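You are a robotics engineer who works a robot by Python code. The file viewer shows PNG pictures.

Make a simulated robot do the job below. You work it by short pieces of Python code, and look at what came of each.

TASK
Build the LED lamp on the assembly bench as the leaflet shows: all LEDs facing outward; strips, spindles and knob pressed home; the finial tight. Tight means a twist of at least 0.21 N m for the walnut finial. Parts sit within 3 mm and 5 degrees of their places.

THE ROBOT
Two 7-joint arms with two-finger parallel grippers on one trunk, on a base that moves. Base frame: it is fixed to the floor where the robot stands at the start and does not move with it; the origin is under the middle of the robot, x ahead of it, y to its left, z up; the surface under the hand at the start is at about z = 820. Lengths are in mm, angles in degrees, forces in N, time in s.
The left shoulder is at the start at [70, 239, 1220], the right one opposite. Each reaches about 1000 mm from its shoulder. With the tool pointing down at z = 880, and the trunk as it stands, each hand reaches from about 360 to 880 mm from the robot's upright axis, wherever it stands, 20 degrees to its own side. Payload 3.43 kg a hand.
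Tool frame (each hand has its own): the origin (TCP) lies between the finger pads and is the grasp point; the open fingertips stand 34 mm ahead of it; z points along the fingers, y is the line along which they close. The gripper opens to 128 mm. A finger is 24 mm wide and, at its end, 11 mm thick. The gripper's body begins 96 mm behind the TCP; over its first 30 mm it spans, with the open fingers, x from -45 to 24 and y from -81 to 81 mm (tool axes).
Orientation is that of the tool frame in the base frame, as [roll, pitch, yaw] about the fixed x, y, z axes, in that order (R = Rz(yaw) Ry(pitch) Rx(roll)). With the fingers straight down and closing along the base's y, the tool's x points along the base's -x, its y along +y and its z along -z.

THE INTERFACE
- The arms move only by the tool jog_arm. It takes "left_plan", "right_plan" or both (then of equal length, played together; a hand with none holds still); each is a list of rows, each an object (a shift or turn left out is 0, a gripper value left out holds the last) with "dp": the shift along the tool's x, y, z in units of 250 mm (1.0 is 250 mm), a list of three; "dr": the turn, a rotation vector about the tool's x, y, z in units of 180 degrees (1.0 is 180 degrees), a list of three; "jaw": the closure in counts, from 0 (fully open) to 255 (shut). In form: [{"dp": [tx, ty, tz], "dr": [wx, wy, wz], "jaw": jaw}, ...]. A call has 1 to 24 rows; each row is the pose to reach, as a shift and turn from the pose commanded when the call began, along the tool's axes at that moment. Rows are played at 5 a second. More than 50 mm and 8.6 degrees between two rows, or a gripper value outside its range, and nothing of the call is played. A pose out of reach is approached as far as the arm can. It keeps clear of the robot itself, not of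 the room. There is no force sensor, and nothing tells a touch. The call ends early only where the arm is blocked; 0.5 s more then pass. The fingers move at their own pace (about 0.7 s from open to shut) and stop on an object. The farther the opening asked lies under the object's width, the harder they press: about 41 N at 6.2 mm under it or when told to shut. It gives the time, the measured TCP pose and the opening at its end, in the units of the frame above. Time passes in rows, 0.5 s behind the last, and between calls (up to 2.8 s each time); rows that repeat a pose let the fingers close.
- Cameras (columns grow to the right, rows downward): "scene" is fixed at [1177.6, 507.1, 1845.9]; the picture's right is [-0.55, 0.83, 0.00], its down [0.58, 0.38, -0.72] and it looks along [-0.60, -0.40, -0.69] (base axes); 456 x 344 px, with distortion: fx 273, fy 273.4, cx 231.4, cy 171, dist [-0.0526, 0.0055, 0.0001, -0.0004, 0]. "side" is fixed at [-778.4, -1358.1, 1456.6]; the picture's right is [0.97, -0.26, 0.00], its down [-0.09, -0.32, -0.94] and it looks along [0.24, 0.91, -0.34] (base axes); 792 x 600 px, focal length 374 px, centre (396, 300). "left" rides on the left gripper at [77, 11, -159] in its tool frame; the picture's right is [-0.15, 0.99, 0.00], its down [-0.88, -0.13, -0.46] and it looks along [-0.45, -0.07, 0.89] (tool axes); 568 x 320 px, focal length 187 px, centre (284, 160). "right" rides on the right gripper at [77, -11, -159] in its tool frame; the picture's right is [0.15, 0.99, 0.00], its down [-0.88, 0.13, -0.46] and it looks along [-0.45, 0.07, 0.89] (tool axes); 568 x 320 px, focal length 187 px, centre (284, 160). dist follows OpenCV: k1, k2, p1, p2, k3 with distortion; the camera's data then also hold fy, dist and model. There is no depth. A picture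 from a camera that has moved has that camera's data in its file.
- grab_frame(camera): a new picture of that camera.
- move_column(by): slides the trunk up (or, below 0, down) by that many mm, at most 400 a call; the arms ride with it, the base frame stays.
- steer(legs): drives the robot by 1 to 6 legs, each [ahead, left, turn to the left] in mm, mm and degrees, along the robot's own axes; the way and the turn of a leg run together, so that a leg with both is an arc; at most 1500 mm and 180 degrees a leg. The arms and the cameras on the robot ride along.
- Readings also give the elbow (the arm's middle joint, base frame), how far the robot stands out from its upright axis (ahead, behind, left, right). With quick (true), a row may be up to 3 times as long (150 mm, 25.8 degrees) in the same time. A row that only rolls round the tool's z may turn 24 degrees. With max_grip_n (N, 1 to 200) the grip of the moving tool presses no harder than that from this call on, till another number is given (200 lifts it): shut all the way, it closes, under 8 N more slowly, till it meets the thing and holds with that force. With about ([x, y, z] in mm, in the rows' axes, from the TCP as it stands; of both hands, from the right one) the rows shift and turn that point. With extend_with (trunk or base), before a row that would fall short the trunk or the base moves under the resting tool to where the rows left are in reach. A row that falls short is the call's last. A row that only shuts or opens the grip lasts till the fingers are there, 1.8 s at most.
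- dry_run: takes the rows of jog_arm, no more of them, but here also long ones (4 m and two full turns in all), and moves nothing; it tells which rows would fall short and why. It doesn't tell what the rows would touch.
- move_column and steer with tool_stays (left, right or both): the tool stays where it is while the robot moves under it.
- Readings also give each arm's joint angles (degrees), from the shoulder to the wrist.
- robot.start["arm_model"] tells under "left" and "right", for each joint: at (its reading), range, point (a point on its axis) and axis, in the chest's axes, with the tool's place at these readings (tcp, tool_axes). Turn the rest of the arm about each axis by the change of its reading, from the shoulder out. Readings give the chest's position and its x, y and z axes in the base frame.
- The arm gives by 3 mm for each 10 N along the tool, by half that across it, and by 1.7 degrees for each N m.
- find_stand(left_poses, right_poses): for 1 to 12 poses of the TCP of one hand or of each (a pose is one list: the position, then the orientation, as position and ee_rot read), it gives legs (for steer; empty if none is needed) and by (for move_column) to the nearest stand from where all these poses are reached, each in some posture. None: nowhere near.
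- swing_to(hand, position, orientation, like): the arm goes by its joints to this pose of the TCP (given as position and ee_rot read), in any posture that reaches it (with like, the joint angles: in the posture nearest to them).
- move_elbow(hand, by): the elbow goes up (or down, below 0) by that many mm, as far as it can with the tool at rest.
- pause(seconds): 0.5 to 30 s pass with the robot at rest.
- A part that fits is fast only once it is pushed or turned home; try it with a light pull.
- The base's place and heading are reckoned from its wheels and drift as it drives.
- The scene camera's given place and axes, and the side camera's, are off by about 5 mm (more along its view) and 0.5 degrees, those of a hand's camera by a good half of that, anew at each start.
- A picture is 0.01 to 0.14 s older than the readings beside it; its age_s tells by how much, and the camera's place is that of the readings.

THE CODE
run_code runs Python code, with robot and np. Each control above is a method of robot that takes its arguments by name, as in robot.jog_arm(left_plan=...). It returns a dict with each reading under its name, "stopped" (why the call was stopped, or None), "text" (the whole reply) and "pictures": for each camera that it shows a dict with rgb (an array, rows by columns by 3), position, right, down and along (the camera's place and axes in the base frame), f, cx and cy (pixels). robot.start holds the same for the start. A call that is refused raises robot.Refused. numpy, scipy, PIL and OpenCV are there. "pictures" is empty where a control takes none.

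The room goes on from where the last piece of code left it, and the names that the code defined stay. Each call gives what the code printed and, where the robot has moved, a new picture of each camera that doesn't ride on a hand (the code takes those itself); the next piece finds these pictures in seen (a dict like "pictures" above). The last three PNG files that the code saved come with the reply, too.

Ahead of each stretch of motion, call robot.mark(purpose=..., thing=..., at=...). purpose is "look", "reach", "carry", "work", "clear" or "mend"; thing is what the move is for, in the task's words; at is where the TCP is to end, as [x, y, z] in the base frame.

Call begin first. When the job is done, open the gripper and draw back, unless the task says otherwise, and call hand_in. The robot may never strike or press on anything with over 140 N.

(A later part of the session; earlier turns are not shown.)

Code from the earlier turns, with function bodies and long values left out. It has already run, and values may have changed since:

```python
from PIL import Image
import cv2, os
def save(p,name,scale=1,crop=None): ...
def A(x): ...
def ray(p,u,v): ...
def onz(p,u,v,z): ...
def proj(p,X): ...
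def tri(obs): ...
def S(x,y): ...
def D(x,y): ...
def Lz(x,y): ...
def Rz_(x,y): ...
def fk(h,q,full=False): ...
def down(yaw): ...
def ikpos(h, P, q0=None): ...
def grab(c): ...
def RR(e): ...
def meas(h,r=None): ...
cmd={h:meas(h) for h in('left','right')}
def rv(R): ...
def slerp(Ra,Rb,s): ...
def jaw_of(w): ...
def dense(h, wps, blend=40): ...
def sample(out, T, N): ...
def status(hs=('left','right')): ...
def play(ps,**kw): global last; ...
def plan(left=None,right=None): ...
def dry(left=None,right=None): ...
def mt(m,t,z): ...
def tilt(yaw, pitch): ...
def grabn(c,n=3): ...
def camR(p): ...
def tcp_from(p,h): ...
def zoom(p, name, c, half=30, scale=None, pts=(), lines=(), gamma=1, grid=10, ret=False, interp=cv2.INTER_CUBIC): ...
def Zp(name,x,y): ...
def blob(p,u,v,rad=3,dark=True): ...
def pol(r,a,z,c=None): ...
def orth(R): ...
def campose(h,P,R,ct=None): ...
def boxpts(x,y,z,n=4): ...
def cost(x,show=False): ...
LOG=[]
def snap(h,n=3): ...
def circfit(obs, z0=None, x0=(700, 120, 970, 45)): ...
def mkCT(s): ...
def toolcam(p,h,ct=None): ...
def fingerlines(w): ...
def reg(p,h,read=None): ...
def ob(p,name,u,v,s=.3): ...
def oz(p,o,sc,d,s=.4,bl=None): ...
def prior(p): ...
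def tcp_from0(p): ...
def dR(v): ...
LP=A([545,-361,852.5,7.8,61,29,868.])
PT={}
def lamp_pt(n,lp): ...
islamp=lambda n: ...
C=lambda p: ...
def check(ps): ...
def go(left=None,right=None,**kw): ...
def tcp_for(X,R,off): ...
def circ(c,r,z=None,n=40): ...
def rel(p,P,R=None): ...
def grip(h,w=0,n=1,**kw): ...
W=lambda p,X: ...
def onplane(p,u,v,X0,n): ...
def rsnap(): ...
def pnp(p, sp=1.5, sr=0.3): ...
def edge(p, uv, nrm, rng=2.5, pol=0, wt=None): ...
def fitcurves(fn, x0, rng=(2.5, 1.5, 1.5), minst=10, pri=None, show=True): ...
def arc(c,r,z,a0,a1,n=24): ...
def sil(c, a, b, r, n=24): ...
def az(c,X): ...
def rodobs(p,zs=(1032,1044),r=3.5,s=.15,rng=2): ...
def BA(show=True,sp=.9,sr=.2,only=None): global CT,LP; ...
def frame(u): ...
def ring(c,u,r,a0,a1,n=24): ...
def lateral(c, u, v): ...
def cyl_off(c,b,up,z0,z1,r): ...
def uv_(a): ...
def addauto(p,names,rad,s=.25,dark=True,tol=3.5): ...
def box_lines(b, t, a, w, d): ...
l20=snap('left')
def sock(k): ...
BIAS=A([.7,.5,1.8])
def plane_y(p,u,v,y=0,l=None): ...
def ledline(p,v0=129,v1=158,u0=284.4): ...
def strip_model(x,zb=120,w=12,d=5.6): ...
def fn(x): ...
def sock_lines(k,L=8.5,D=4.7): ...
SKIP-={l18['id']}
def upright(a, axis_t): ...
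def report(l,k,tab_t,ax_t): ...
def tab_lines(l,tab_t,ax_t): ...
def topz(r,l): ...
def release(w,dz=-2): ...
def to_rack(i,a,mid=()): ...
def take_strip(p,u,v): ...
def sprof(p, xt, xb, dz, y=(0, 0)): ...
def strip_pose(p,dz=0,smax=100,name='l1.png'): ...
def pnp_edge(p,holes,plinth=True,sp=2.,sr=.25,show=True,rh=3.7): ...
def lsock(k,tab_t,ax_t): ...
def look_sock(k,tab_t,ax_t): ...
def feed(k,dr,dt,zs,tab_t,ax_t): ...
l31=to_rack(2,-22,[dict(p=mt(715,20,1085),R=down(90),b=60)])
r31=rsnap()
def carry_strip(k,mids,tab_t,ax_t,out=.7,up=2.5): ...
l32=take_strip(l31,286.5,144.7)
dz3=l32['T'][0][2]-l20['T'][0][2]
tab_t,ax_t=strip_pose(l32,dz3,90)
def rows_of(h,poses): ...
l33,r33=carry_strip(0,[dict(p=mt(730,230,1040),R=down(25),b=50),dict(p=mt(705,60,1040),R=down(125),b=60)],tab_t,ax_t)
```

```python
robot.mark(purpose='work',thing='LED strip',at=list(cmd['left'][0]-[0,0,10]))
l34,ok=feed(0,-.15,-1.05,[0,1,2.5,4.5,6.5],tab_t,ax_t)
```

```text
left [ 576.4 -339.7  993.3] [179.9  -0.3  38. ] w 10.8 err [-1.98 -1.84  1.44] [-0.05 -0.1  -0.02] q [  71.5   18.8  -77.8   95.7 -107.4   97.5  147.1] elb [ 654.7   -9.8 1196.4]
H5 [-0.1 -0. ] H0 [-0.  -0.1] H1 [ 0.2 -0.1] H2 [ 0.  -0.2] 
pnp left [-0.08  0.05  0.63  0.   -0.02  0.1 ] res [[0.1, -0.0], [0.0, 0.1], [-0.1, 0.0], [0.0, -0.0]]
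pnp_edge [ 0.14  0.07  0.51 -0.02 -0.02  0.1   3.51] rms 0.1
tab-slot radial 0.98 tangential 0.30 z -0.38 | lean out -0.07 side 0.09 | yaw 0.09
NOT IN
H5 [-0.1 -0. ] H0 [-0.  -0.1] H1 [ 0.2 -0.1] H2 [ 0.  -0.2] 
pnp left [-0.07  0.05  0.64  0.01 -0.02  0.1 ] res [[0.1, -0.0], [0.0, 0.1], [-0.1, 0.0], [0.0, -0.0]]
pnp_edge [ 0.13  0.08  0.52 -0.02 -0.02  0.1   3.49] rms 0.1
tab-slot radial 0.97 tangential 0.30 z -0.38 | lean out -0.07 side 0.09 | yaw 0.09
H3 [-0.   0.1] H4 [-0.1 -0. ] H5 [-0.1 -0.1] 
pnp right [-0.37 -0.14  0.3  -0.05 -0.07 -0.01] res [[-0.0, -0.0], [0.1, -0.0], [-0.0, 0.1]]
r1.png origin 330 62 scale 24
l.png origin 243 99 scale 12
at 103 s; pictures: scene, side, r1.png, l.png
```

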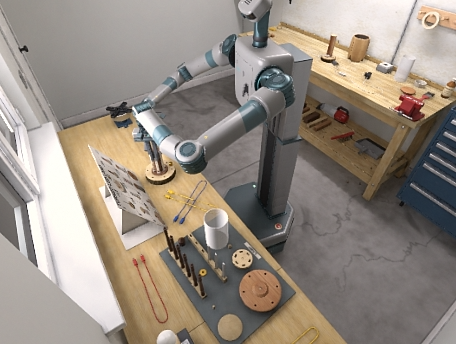

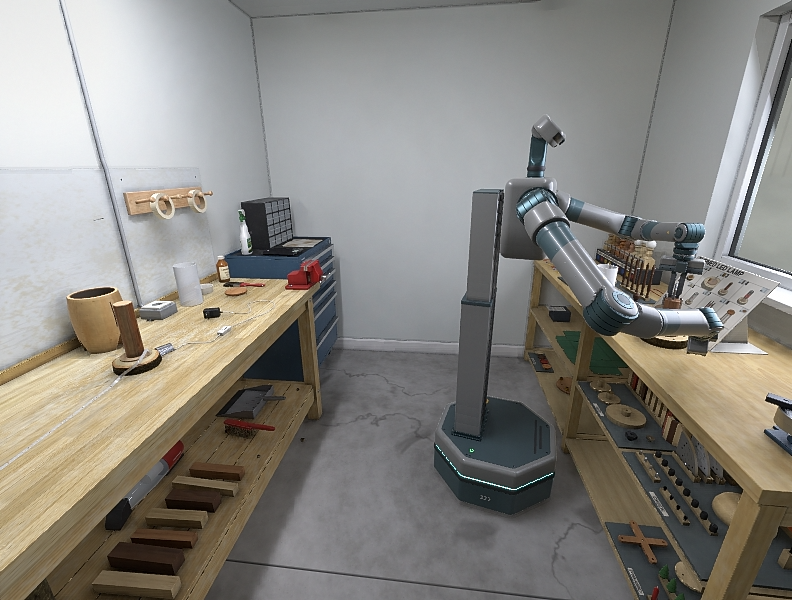

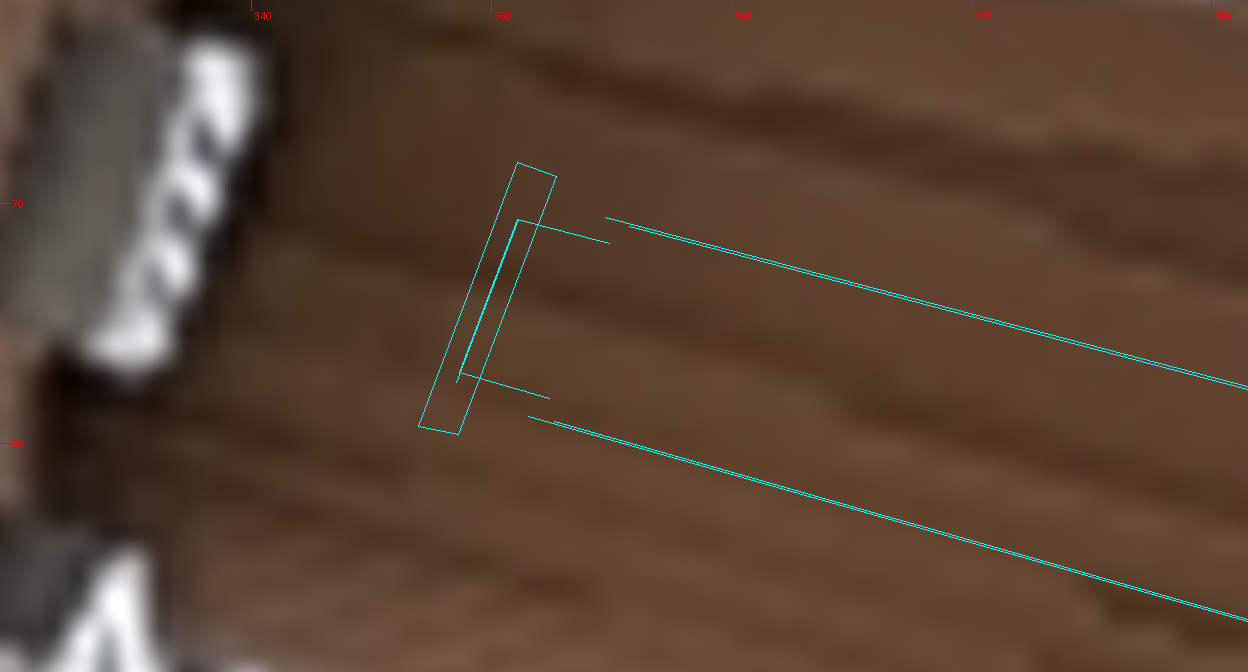

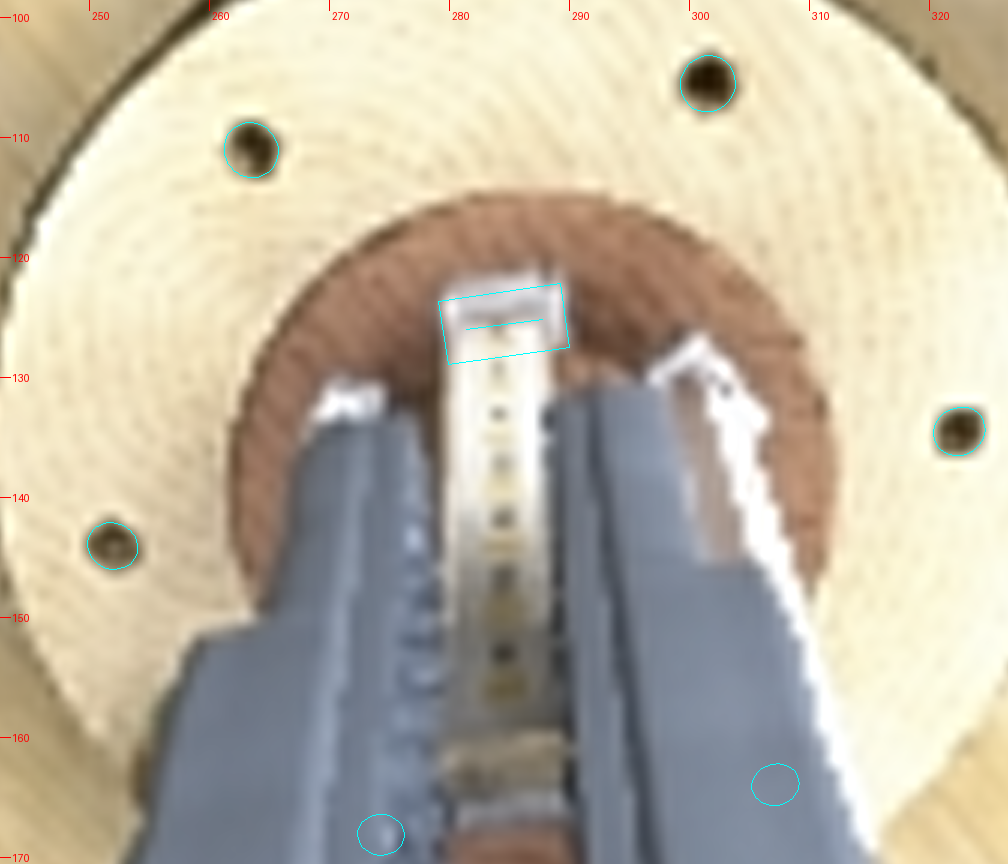

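```python
robot.mark(purpose='mend',thing='LED strip',at=list(cmd['left'][0]))
l35,ok=feed(0,1.2,.25,[-3.5,-5,-4.5,-3,-1.5,.5],tab_t,ax_t)
```

```text
left [ 577.4 -339.8  989. ] [179.9  -0.2  38. ] w 10.8 err [-0.19 -1.   -2.36] [-0.11 -0.02 -0.02] q [  71.3   18.7  -77.9   95.6 -107.6   97.3  147. ] elb [ 653.1  -10.5 1196.7]
H5 [-0.1 -0.3] H0 [-0.  -0.6] H1 [ 0.1 -0.5] H2 [ 0.  -0.5] 
pnp left [-0.48 -0.29  0.54  0.    0.03  0.06] res [[0.1, -0.1], [0.0, 0.2], [-0.1, -0.0], [-0.0, -0.0]]
pnp_edge [-0.47 -0.28  0.51  0.01 -0.03  0.11  3.46] rms 0.13
tab-slot radial -0.05 tangential 0.14 z -2.97 | lean out -0.04 side 0.08 | yaw 0.08
left [ 578.3 -339.1  985.1] [180.   -0.1  37.9] w 10.8 err [ 0.71 -0.3   3.78] [-0.1   0.12 -0.12] q [  70.9   18.6  -78.1   94.9 -107.9   96.8  146.6] elb [ 652.8   -8.5 1193.6]
H5 [-0.4 -0.8] H0 [-0.1 -0.9] H1 [ 0.3 -1.2] H2 [-0.1 -0.8] 
pnp left [-0.98 -0.47  1.28 -0.07 -0.03  0.17] res [[0.2, -0.0], [0.1, 0.0], [-0.3, 0.3], [0.0, -0.2]]
pnp_edge [-0.74 -0.34  1.6  -0.1  -0.08  0.14  3.5 ] rms 0.13
tab-slot radial -0.29 tangential -0.09 z -8.36 | lean out 0.05 side 0.13 | yaw 0.10
left [ 576.8 -340.2  989.5] [180.   -0.4  38. ] w 10.8 err [-0.79 -1.4  -1.32] [ 0.09 -0.11 -0.02] q [  71.3   18.6  -78.    95.6 -107.7   97.5  147.2] elb [ 652.6   -7.4 1193.5]
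H5 [-0.2  0.2] H0 [-0.3 -0.1] H1 [-0.3 -0.3] H2 [-0.7  0.2] 
pnp left [-0.33 -0.64 -1.48 -0.04 -0.1   0.14] res [[-0.0, -0.1], [0.0, 0.1], [-0.2, 0.2], [0.1, -0.2]]
pnp_edge [-0.05 -0.73 -2.   -0.05 -0.05  0.14  3.56] rms 0.13
tab-slot radial -0.22 tangential -0.29 z -5.60 | lean out -0.17 side 0.08 | yaw 0.12
H3 [ 1.1 -0.7] H4 [ 1.  -0.6] H5 [ 0.9 -0.5] 
pnp right [-0.24 -1.29 -0.53 -0.06  0.07 -0.08] res [[0.0, -0.0], [-0.0, 0.0], [-0.0, 0.0]]
r1.png origin 330 61 scale 24
l.png origin 243 99 scale 12
at 107 s; pictures: scene, side, r1.png, l.png
```

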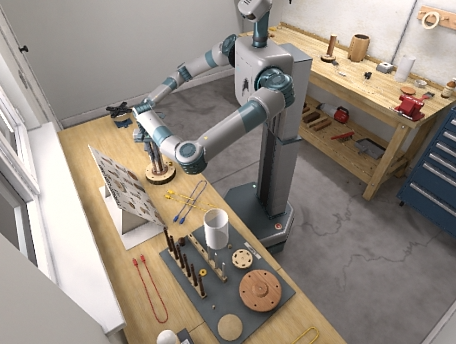

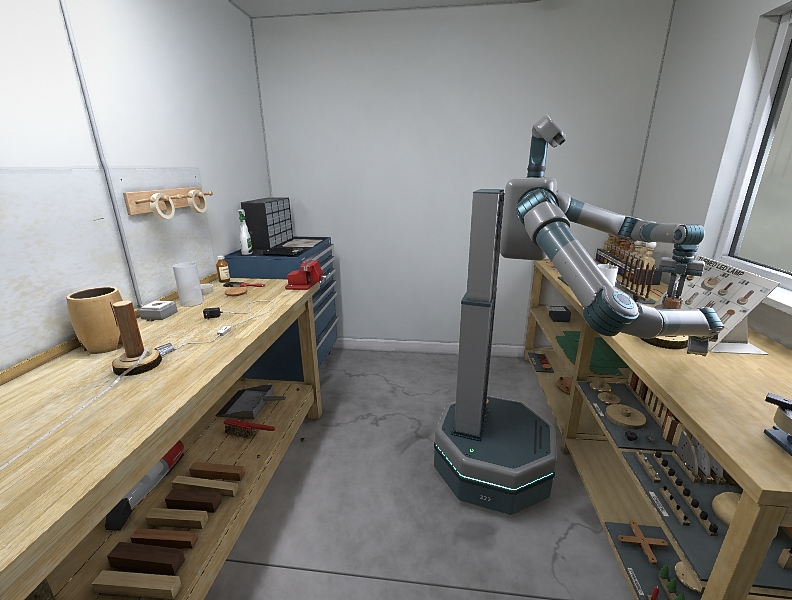

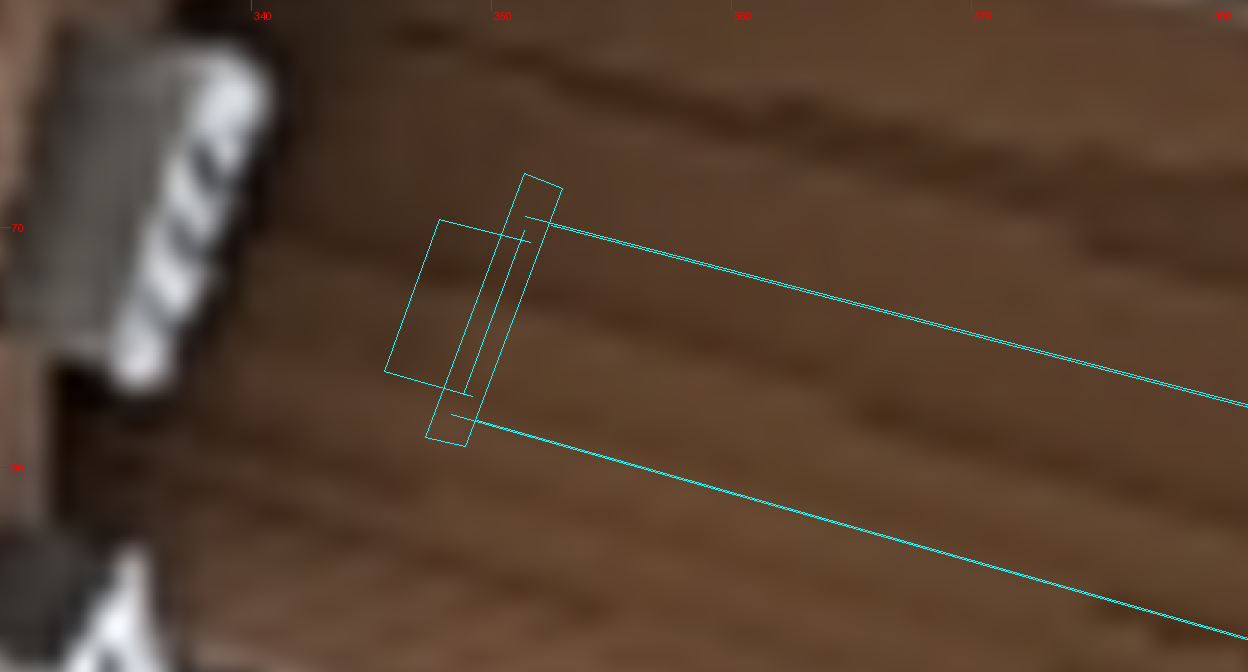

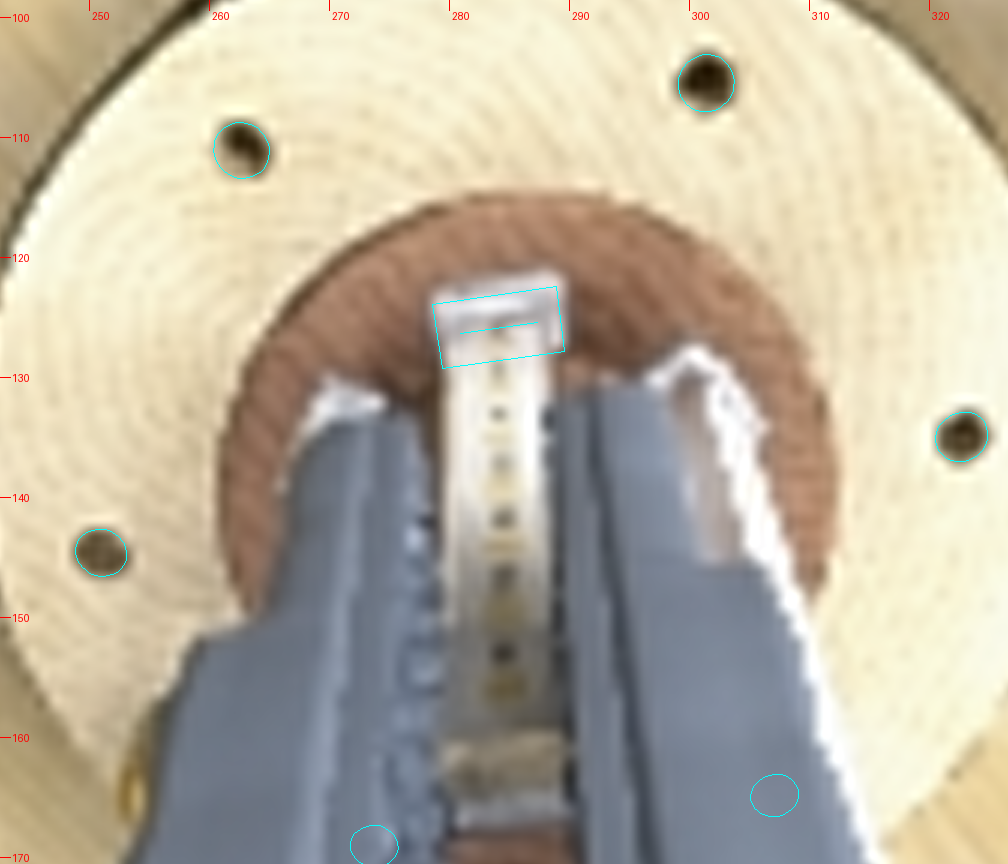

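```python
rs=[p for p in LOG if p['h']=='right'];ra,rb=rs[-2],rs[-1]
zoom(C(ra),'r1.png',(445,97),(35,28),scale=16,lines=[circ(LP,23,986.5)],gamma=.8)
zoom(C(rb),'r2.png',(445,97),(35,28),scale=16,lines=[circ(LP,23,986.5)],gamma=.8)
def shift(pa,pb,box):
    x0,y0,x1,y1=box;a_=pa['rgb'].astype(np.float32).mean(2);b_=pb['rgb'].astype(np.float32).mean(2)
    M=np.array([[1,0,x0],[0,1,y0]],np.float32);cc,M=cv2.findTransformECC(a_[y0:y1,x0:x1].copy(),b_,M,cv2.MOTION_TRANSLATION,(3,100,1e-5),None,1)
    return np.round([M[0,2]-x0,M[1,2]-y0,cc],2)
print('base',shift(ra,rb,(290,10,335,115)),'leaflet',shift(ra,rb,(305,125,400,180)),'tray',shift(ra,rb,(375,5,440,45)))
```

```text
r1.png origin 410 69 scale 16
r2.png origin 410 69 scale 16
base [ 0.26 -0.49  0.99] leaflet [ 0.14 -0.17  0.99] tray [ 0.09 -0.14  0.99]
at 107 s; pictures: r1.png, r2.png
```

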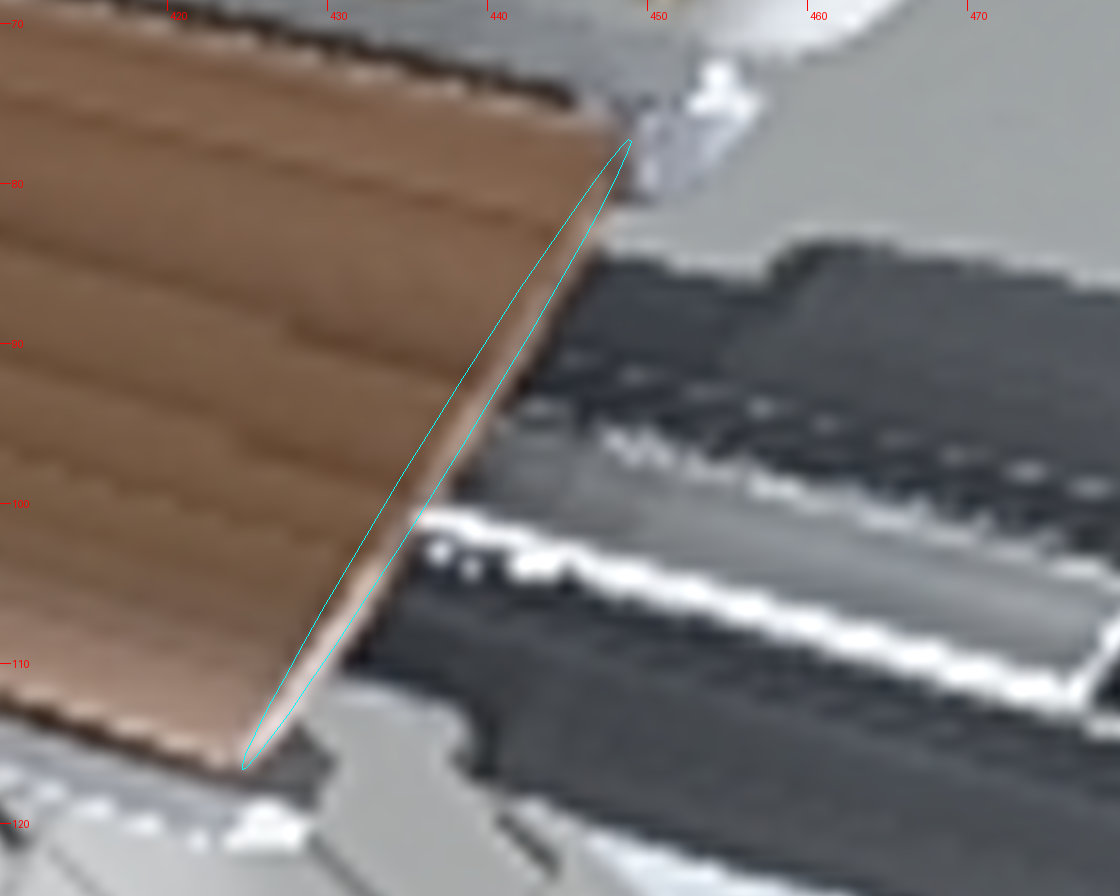

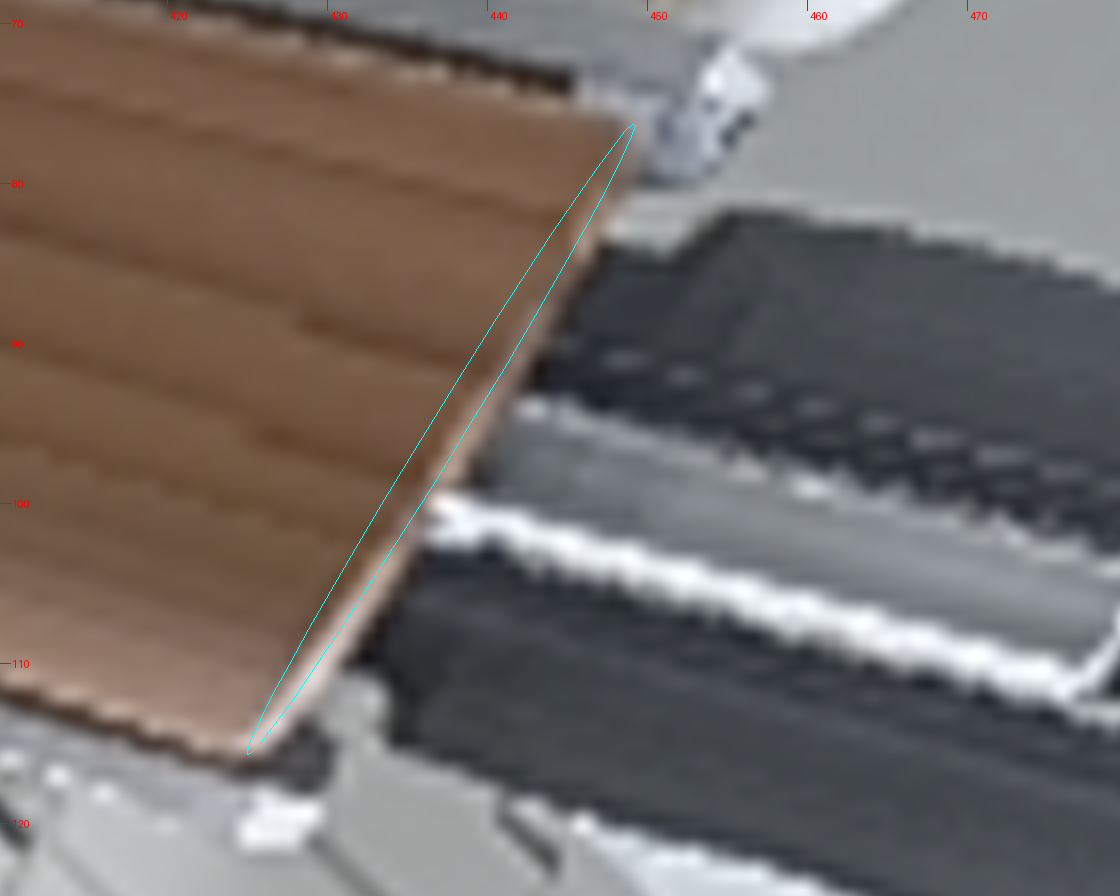

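```python
p0=cmd['left'][0];R0=cmd['left'][1]
robot.mark(purpose='work',thing='LED strip',at=list(p0-[0,0,4]))
play({'left':[(p0-[0,0,dz],R0,255) for dz in(4,8,12)]})
lp_,d=lsock(0,tab_t,ax_t);rp=rsnap();pnp(rp);SKIP.add(rp['id'])
play({'left':[(p0-[0,0,dz],R0,255) for dz in(6,1,0)]})
lq_,d=lsock(0,tab_t,ax_t);rq=rsnap();pnp(rq);SKIP.add(rq['id'])
for n,(x,y) in dict(first=(ra,rb),press=(rb,rp),pull=(rp,rq)).items():
    print(n,'base',shift(x,y,(290,10,335,115)),'leaflet',shift(x,y,(305,125,400,180)),'core top',shift(x,y,(425,76,441,112)),'finger',shift(x,y,(452,78,475,90)) if n!='first' else '')
zoom(C(rp),'r1.png',(445,97),(35,28),scale=16,lines=[circ(LP,23,986.5)],gamma=.8)
zoom(C(rq),'r2.png',(445,97),(35,28),scale=16,lines=[circ(LP,23,986.5)],gamma=.8)
```

```text
left [ 576.  -339.9  985.5] [180.   -0.7  38. ] w 10.8 err [-1.59 -1.1   6.68] [ 0.27 -0.35 -0.02] q [  70.9   18.3  -78.3   94.9 -108.2   97.2  146.9] elb [ 649.    -8.4 1191.9]
H5 [-0.6 -0.6] H0 [-0.5 -0.4] H1 [ 0.  -0.6] H2 [-0.1 -0.1] 
pnp left [-0.29 -0.29  1.41 -0.11 -0.12 -0.05] res [[0.2, 0.1], [0.1, -0.0], [-0.3, 0.2], [-0.0, -0.3]]
pnp_edge [ 0.11 -0.21  2.13 -0.09 -0.1  -0.03  3.53] rms 0.15
tab-slot radial -0.23 tangential 0.07 z -8.45 | lean out -0.35 side 0.15 | yaw -0.05
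H3 [ 0.6 -0.3] H4 [ 0.5 -0.3] H5 [ 0.3 -0.3] 
pnp right [-0.23 -0.72 -0.22 -0.04 -0.06 -0.02] res [[-0.0, -0.0], [-0.0, 0.0], [0.0, 0.0]]
left [ 577.  -340.3  989.3] [180.   -0.6  38. ] w 10.8 err [-0.59 -1.5  -1.52] [ 0.21 -0.27 -0.02] q [  71.2   18.5  -78.    95.6 -107.9   97.6  147.3] elb [ 653.2   -9.7 1193.6]
H5 [ 0.  -0.3] H0 [-0.  -0.6] H1 [-0.1 -0.4] H2 [-0.  -0.1] 
pnp left [-0.63 -0.37 -0.5  -0.02 -0.01 -0.06] res [[0.0, -0.1], [-0.0, 0.2], [-0.0, 0.1], [-0.0, -0.1]]
pnp_edge [-0.47 -0.46 -0.61  0.02 -0.03 -0.04  3.54] rms 0.12
tab-slot radial -0.33 tangential 0.11 z -4.35 | lean out -0.26 side 0.05 | yaw -0.08
H3 [ 0.9 -0.8] H4 [ 0.7 -0.8] H5 [ 0.7 -0.9] 
pnp right [-0.44 -1.3  -0.11 -0.08 -0.04 -0.15] res [[-0.0, -0.0], [0.0, -0.0], [-0.0, 0.1]]
first base [ 0.26 -0.49  0.99] leaflet [ 0.14 -0.17  0.99] core top [ 0.55 -0.51  0.91] finger 
press base [-0.62  0.77  0.99] leaflet [-0.58  0.36  0.96] core top [-1.49  0.68  0.94] finger [-2.65  0.33  0.97]
pull base [ 0.45 -0.67  0.99] leaflet [ 0.48 -0.31  0.96] core top [ 1.06 -0.65  0.88] finger [4.42 0.09 0.99]
r1.png origin 410 69 scale 16
r2.png origin 410 69 scale 16
at 109 s; pictures: scene, side, r1.png, r2.png
```

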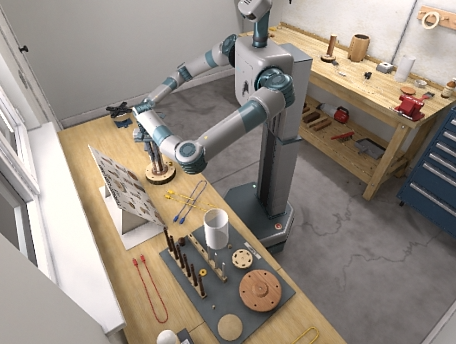

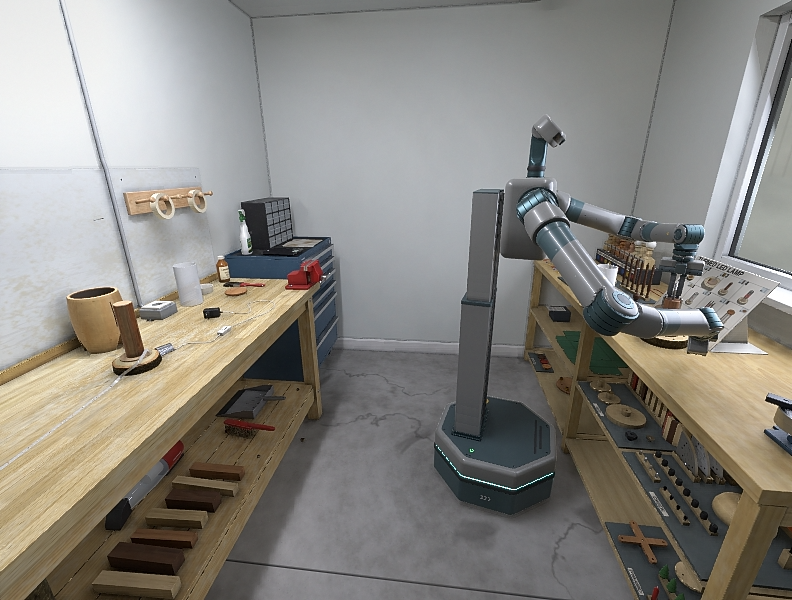

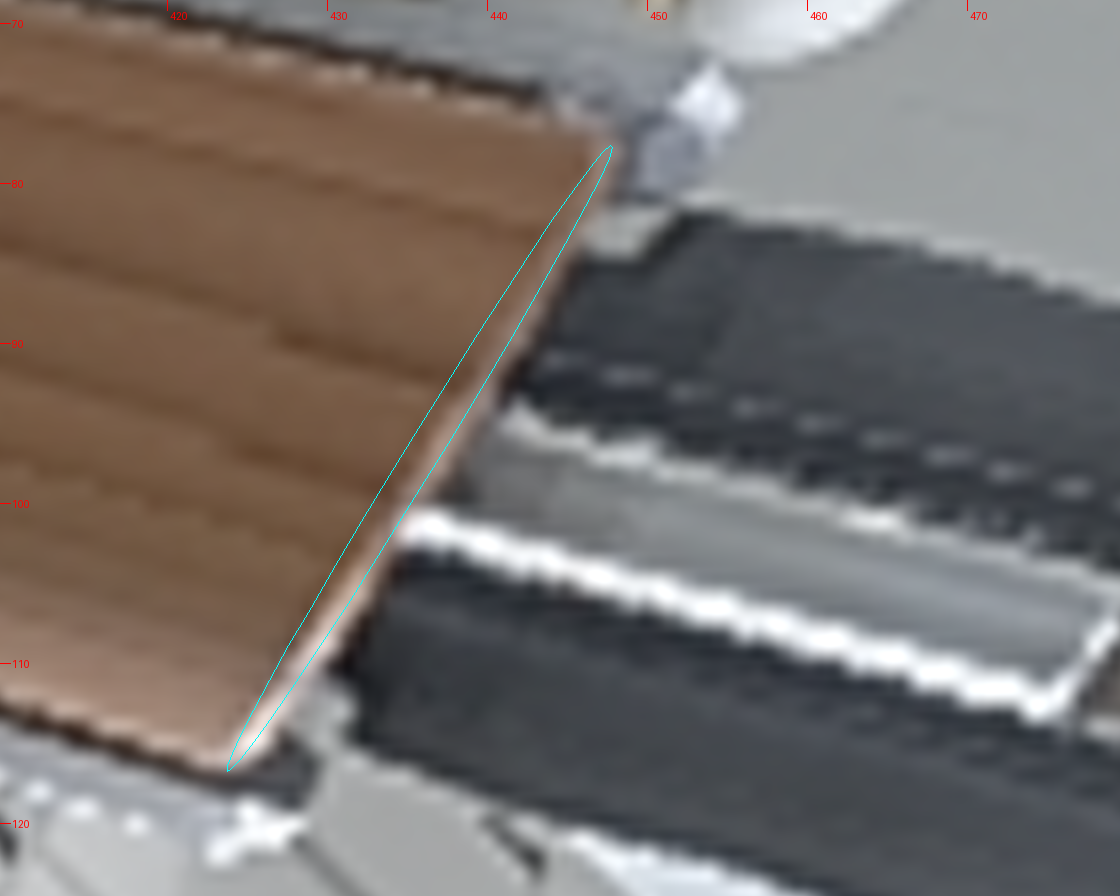

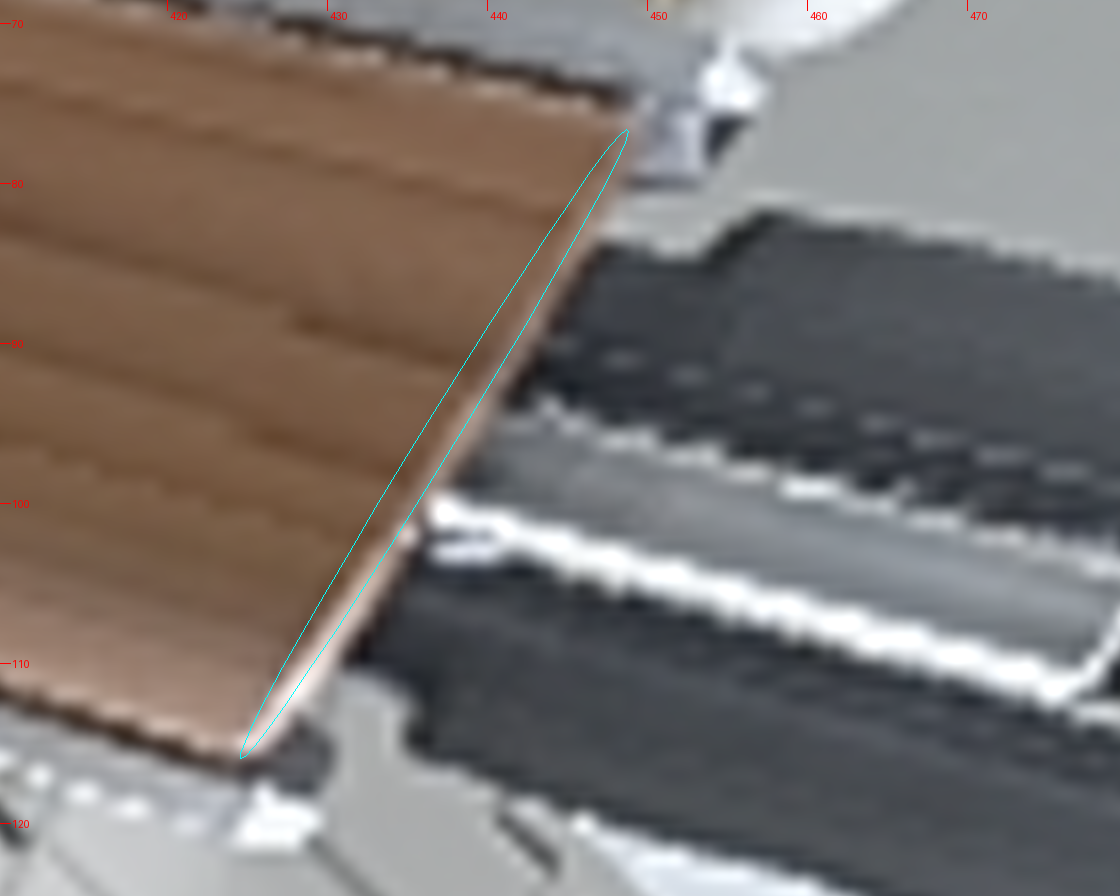

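```python
p0=cmd['left'][0];R0=dR(rv(np.eye(3)))@cmd['left'][1]
play({'left':[(p0-[0,0,dz],R0,255) for dz in(4,8,11,11,6,2)]})
lq_,d=lsock(0,tab_t,ax_t);rq2=rsnap();pnp(rq2);SKIP.add(rq2['id'])
x,y=rp,rq2;print('base',shift(x,y,(290,10,335,115)),'core top',shift(x,y,(425,76,441,112)),'finger',shift(x,y,(452,78,475,90)))
zoom(C(rq2),'r2.png',(445,97),(35,28),scale=16,lines=[circ(LP,23,986.5)],gamma=.8)
```

```text
left [ 576.7 -339.9  987.3] [180.   -0.1  38. ] w 10.8 err [-0.89 -1.1  -1.52] [-0.1   0.12 -0.02] q [  70.9   18.7  -77.9   95.5 -107.8   97.2  146.9] elb [ 651.3   -8.6 1193.9]
H5 [-0. -0.] H0 [ 0.  -0.3] H1 [-0.1 -0.2] H2 [-0.3 -0. ] 
pnp left [-0.39 -0.32 -0.86 -0.02 -0.02  0.04] res [[0.0, -0.1], [-0.0, 0.1], [-0.0, 0.0], [0.0, -0.1]]
pnp_edge [-0.04 -0.31 -0.83 -0.    0.04  0.05  3.62] rms 0.1
tab-slot radial -0.54 tangential 0.28 z -6.68 | lean out 0.11 side 0.01 | yaw 0.03
H3 [ 0.9 -0.7] H4 [ 0.8 -0.9] H5 [ 0.7 -0.7] 
pnp right [-0.32 -1.55 -0.1  -0.05  0.04 -0.03] res [[0.0, -0.1], [-0.0, 0.1], [-0.0, 0.0]]
base [ 0.54 -0.68  0.99] core top [ 1.25 -0.57  0.93] finger [ 3.16 -0.12  0.99]
r2.png origin 410 69 scale 16
at 111 s; pictures: scene, side, r2.png
```

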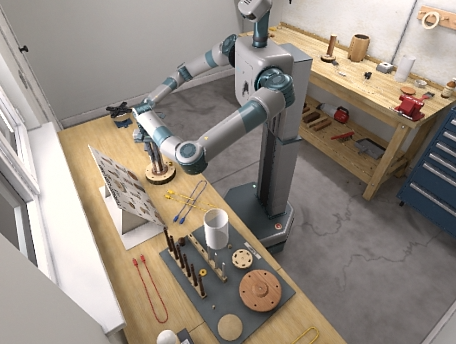

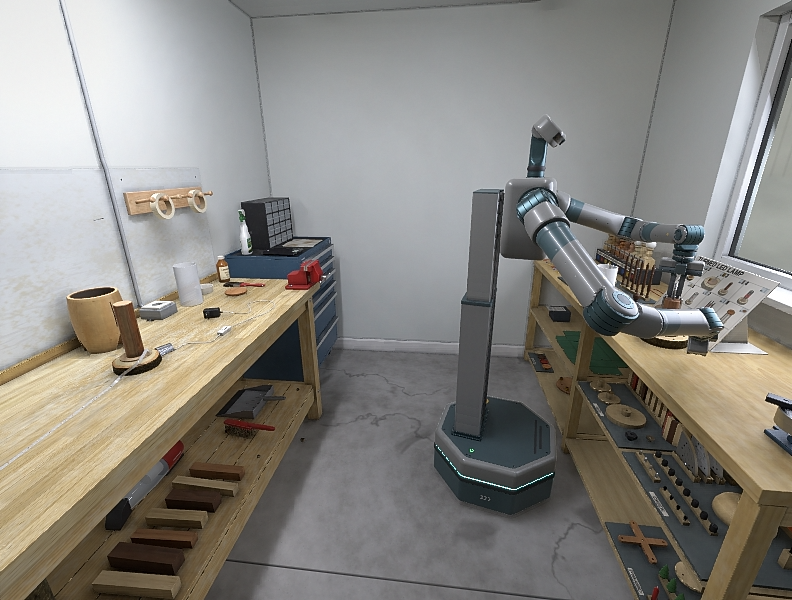

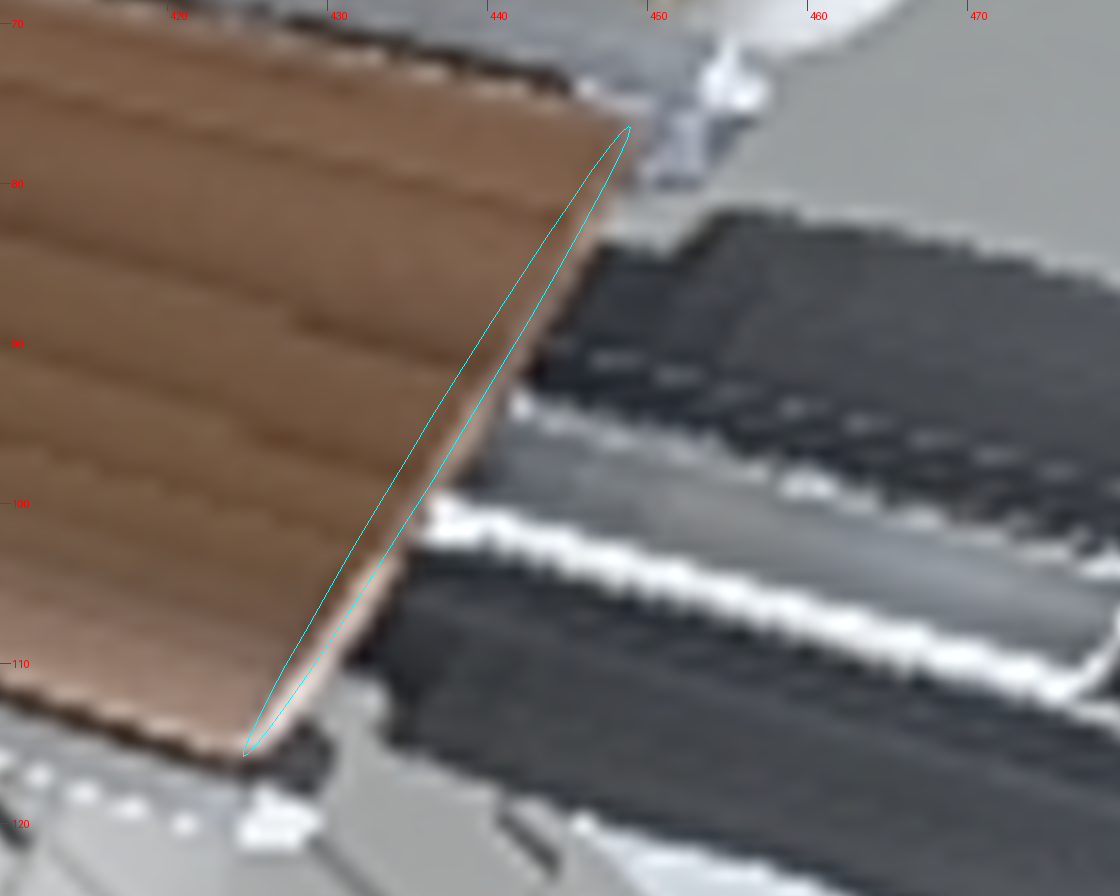

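```python
p0=cmd['left'][0];R0=cmd['left'][1]
robot.mark(purpose='mend',thing='LED strip',at=list(p0-[0,0,2]))
play({'left':[(p0+[0,0,dz],R0,255) for dz in(3,5.3,5.3,3,0,-3,-6,-9,-12)]})
lp_,d=lsock(0,tab_t,ax_t);rp2=rsnap();pnp(rp2);SKIP.add(rp2['id'])
play({'left':[(p0+[0,0,dz],R0,255) for dz in(-6,-1.5,0)]})
lq_,d=lsock(0,tab_t,ax_t);rq2=rsnap();pnp(rq2);SKIP.add(rq2['id'])
for x,y in((rp,rp2),(rp2,rq2)): print('base',shift(x,y,(290,10,335,115)),'core top',shift(x,y,(425,76,441,112)),'finger',shift(x,y,(452,78,475,90)))
zoom(C(rp2),'r2.png',(445,97),(35,28),scale=16,lines=[circ(LP,23,986.5)],gamma=.8)
zoom(C(lp_),'l.png',(287,150),(36,36),scale=14)
```

```text
left [ 577.5 -339.4  985.3] [-179.7    0.1   38. ] w 10.8 err [-0.09 -0.6   8.48] [ 0.02  0.47 -0.02] q [  70.7   18.5  -77.9   94.5 -107.8   97.   146.3] elb [ 653.1   -8.1 1194. ]
H5 [-0.5 -0.9] H0 [-0.5 -0.8] H1 [ 0.1 -1. ] H2 [-0.2 -0.6] 
pnp left [-0.63 -0.58  1.6  -0.09 -0.06 -0.  ] res [[0.1, 0.0], [0.1, 0.0], [-0.3, 0.2], [0.0, -0.2]]
pnp_edge [-0.2  -0.54  2.21 -0.07 -0.05 -0.04  3.46] rms 0.13
tab-slot radial -0.47 tangential 0.04 z -8.53 | lean out 0.16 side -0.11 | yaw -0.04
H3 [ 0.5 -0.3] H4 [ 0.4 -0.2] H5 [ 0.3 -0.4] 
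pnp right [-0.22 -0.49 -0.26 -0.03 -0.05 -0.08] res [[-0.0, 0.0], [-0.0, -0.1], [0.0, 0.1]]
left [ 577.4 -339.6  985.3] [-179.9   -0.3   38.2] w 10.8 err [-0.19 -0.8  -3.52] [0.11 0.03 0.18] q [  70.8   18.5  -77.9   95.  -107.8   97.3  146.9] elb [ 650.9   -8.7 1191.9]
H5 [-0.3 -0.1] H0 [-0.2 -0.4] H1 [-0.1 -0.7] H2 [-0.4 -0.1] 
pnp left [-0.63 -0.6  -0.54 -0.04 -0.07  0.16] res [[0.1, -0.1], [0.0, 0.1], [-0.2, 0.2], [0.1, -0.2]]
pnp_edge [-0.2  -0.64 -0.59 -0.02 -0.01  0.15  3.56] rms 0.11
tab-slot radial -0.17 tangential 0.08 z -7.70 | lean out -0.00 side -0.10 | yaw 0.24
H3 [ 0.5 -0.6] H4 [ 0.5 -0.6] H5 [ 0.5 -0.5] 
pnp right [-0.16 -0.94 -0.1  -0.03  0.04 -0.08] res [[0.0, -0.0], [-0.0, 0.0], [-0.0, 0.0]]
base [ 0.11 -0.05  1.  ] core top [0.18 0.12 0.94] finger [1.59 1.   0.99]
base [ 0.47 -0.5   0.99] core top [ 1.18 -0.61  0.94] finger [3.3  0.2  0.98]
r2.png origin 410 69 scale 16
l.png origin 251 114 scale 14
at 114 s; pictures: scene, side, r2.png, l.png
```

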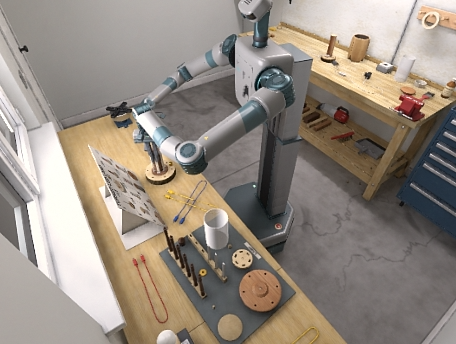

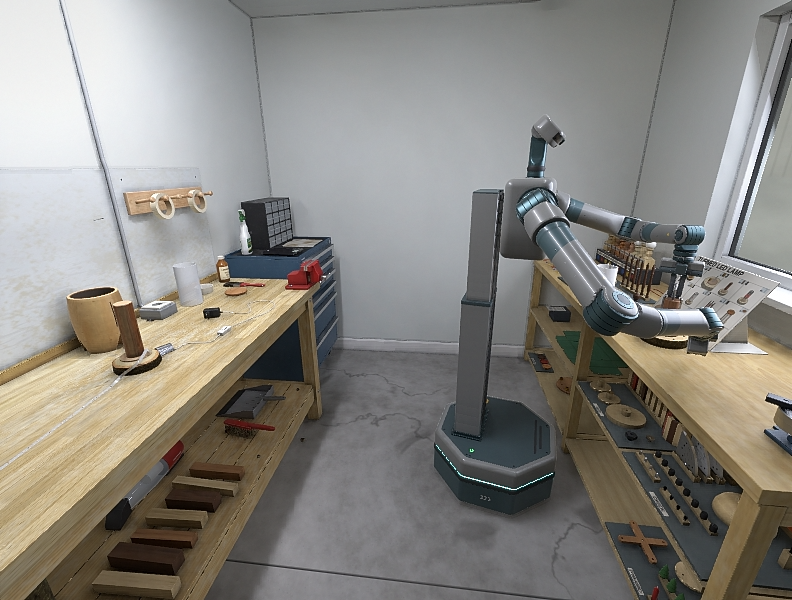

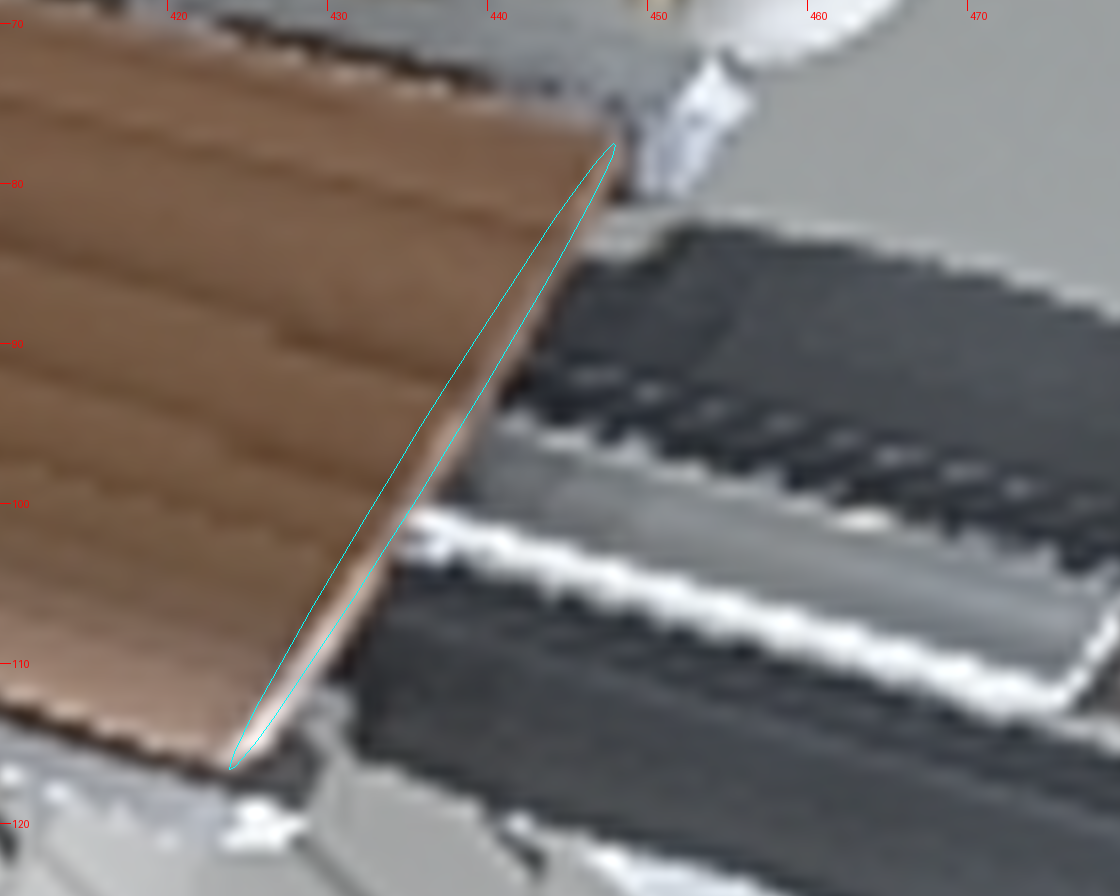

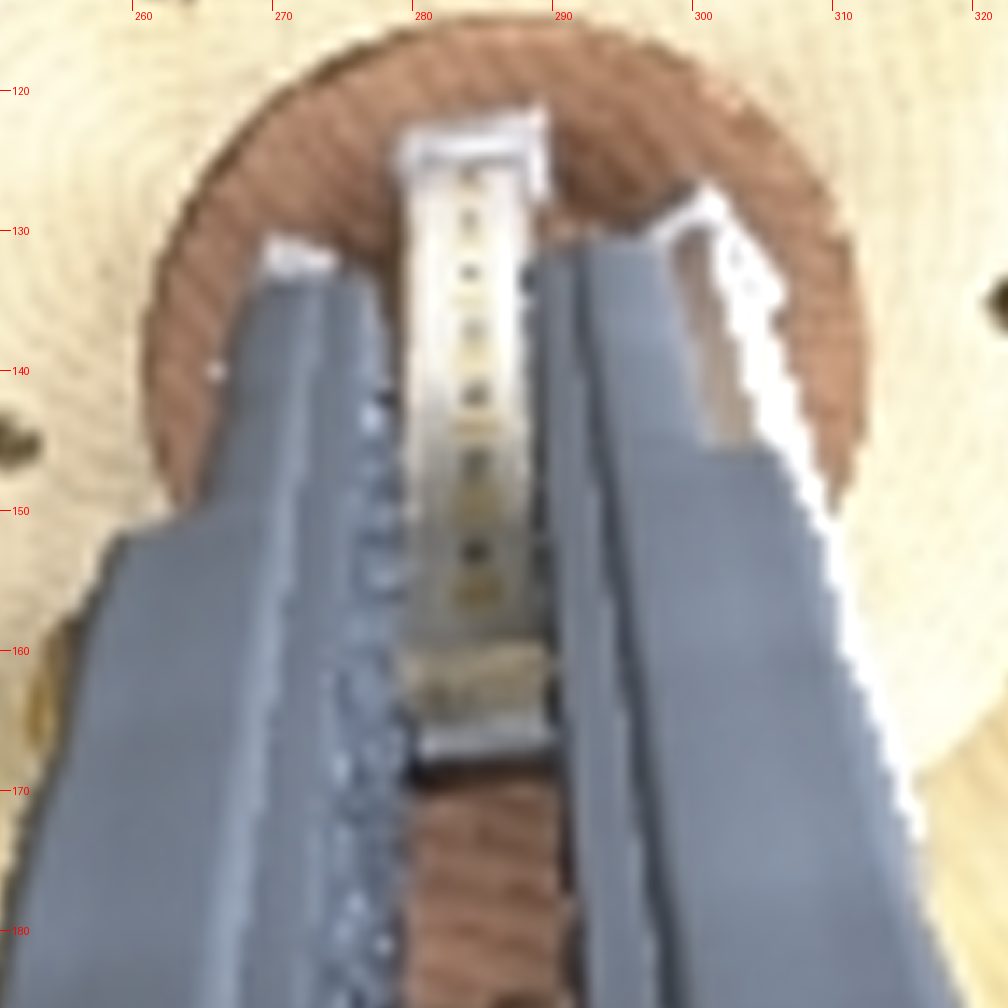

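```python
Ia=zoom(C(rp2),'r2.png',(445,97),(22,24),scale=16,lines=[circ(LP,23,986.5)],gamma=.8,ret=True)
Ib=zoom(C(rq2),'r2.png',(445,97),(22,24),scale=16,lines=[circ(LP,23,986.5)],gamma=.8,ret=True)
Image.fromarray(np.hstack([np.asarray(Ia),np.asarray(Ib)])).save('r2.png')
```

```text
r2.png origin 423 73 scale 16
r2.png origin 423 73 scale 16
at 114 s; pictures: r2.png
```

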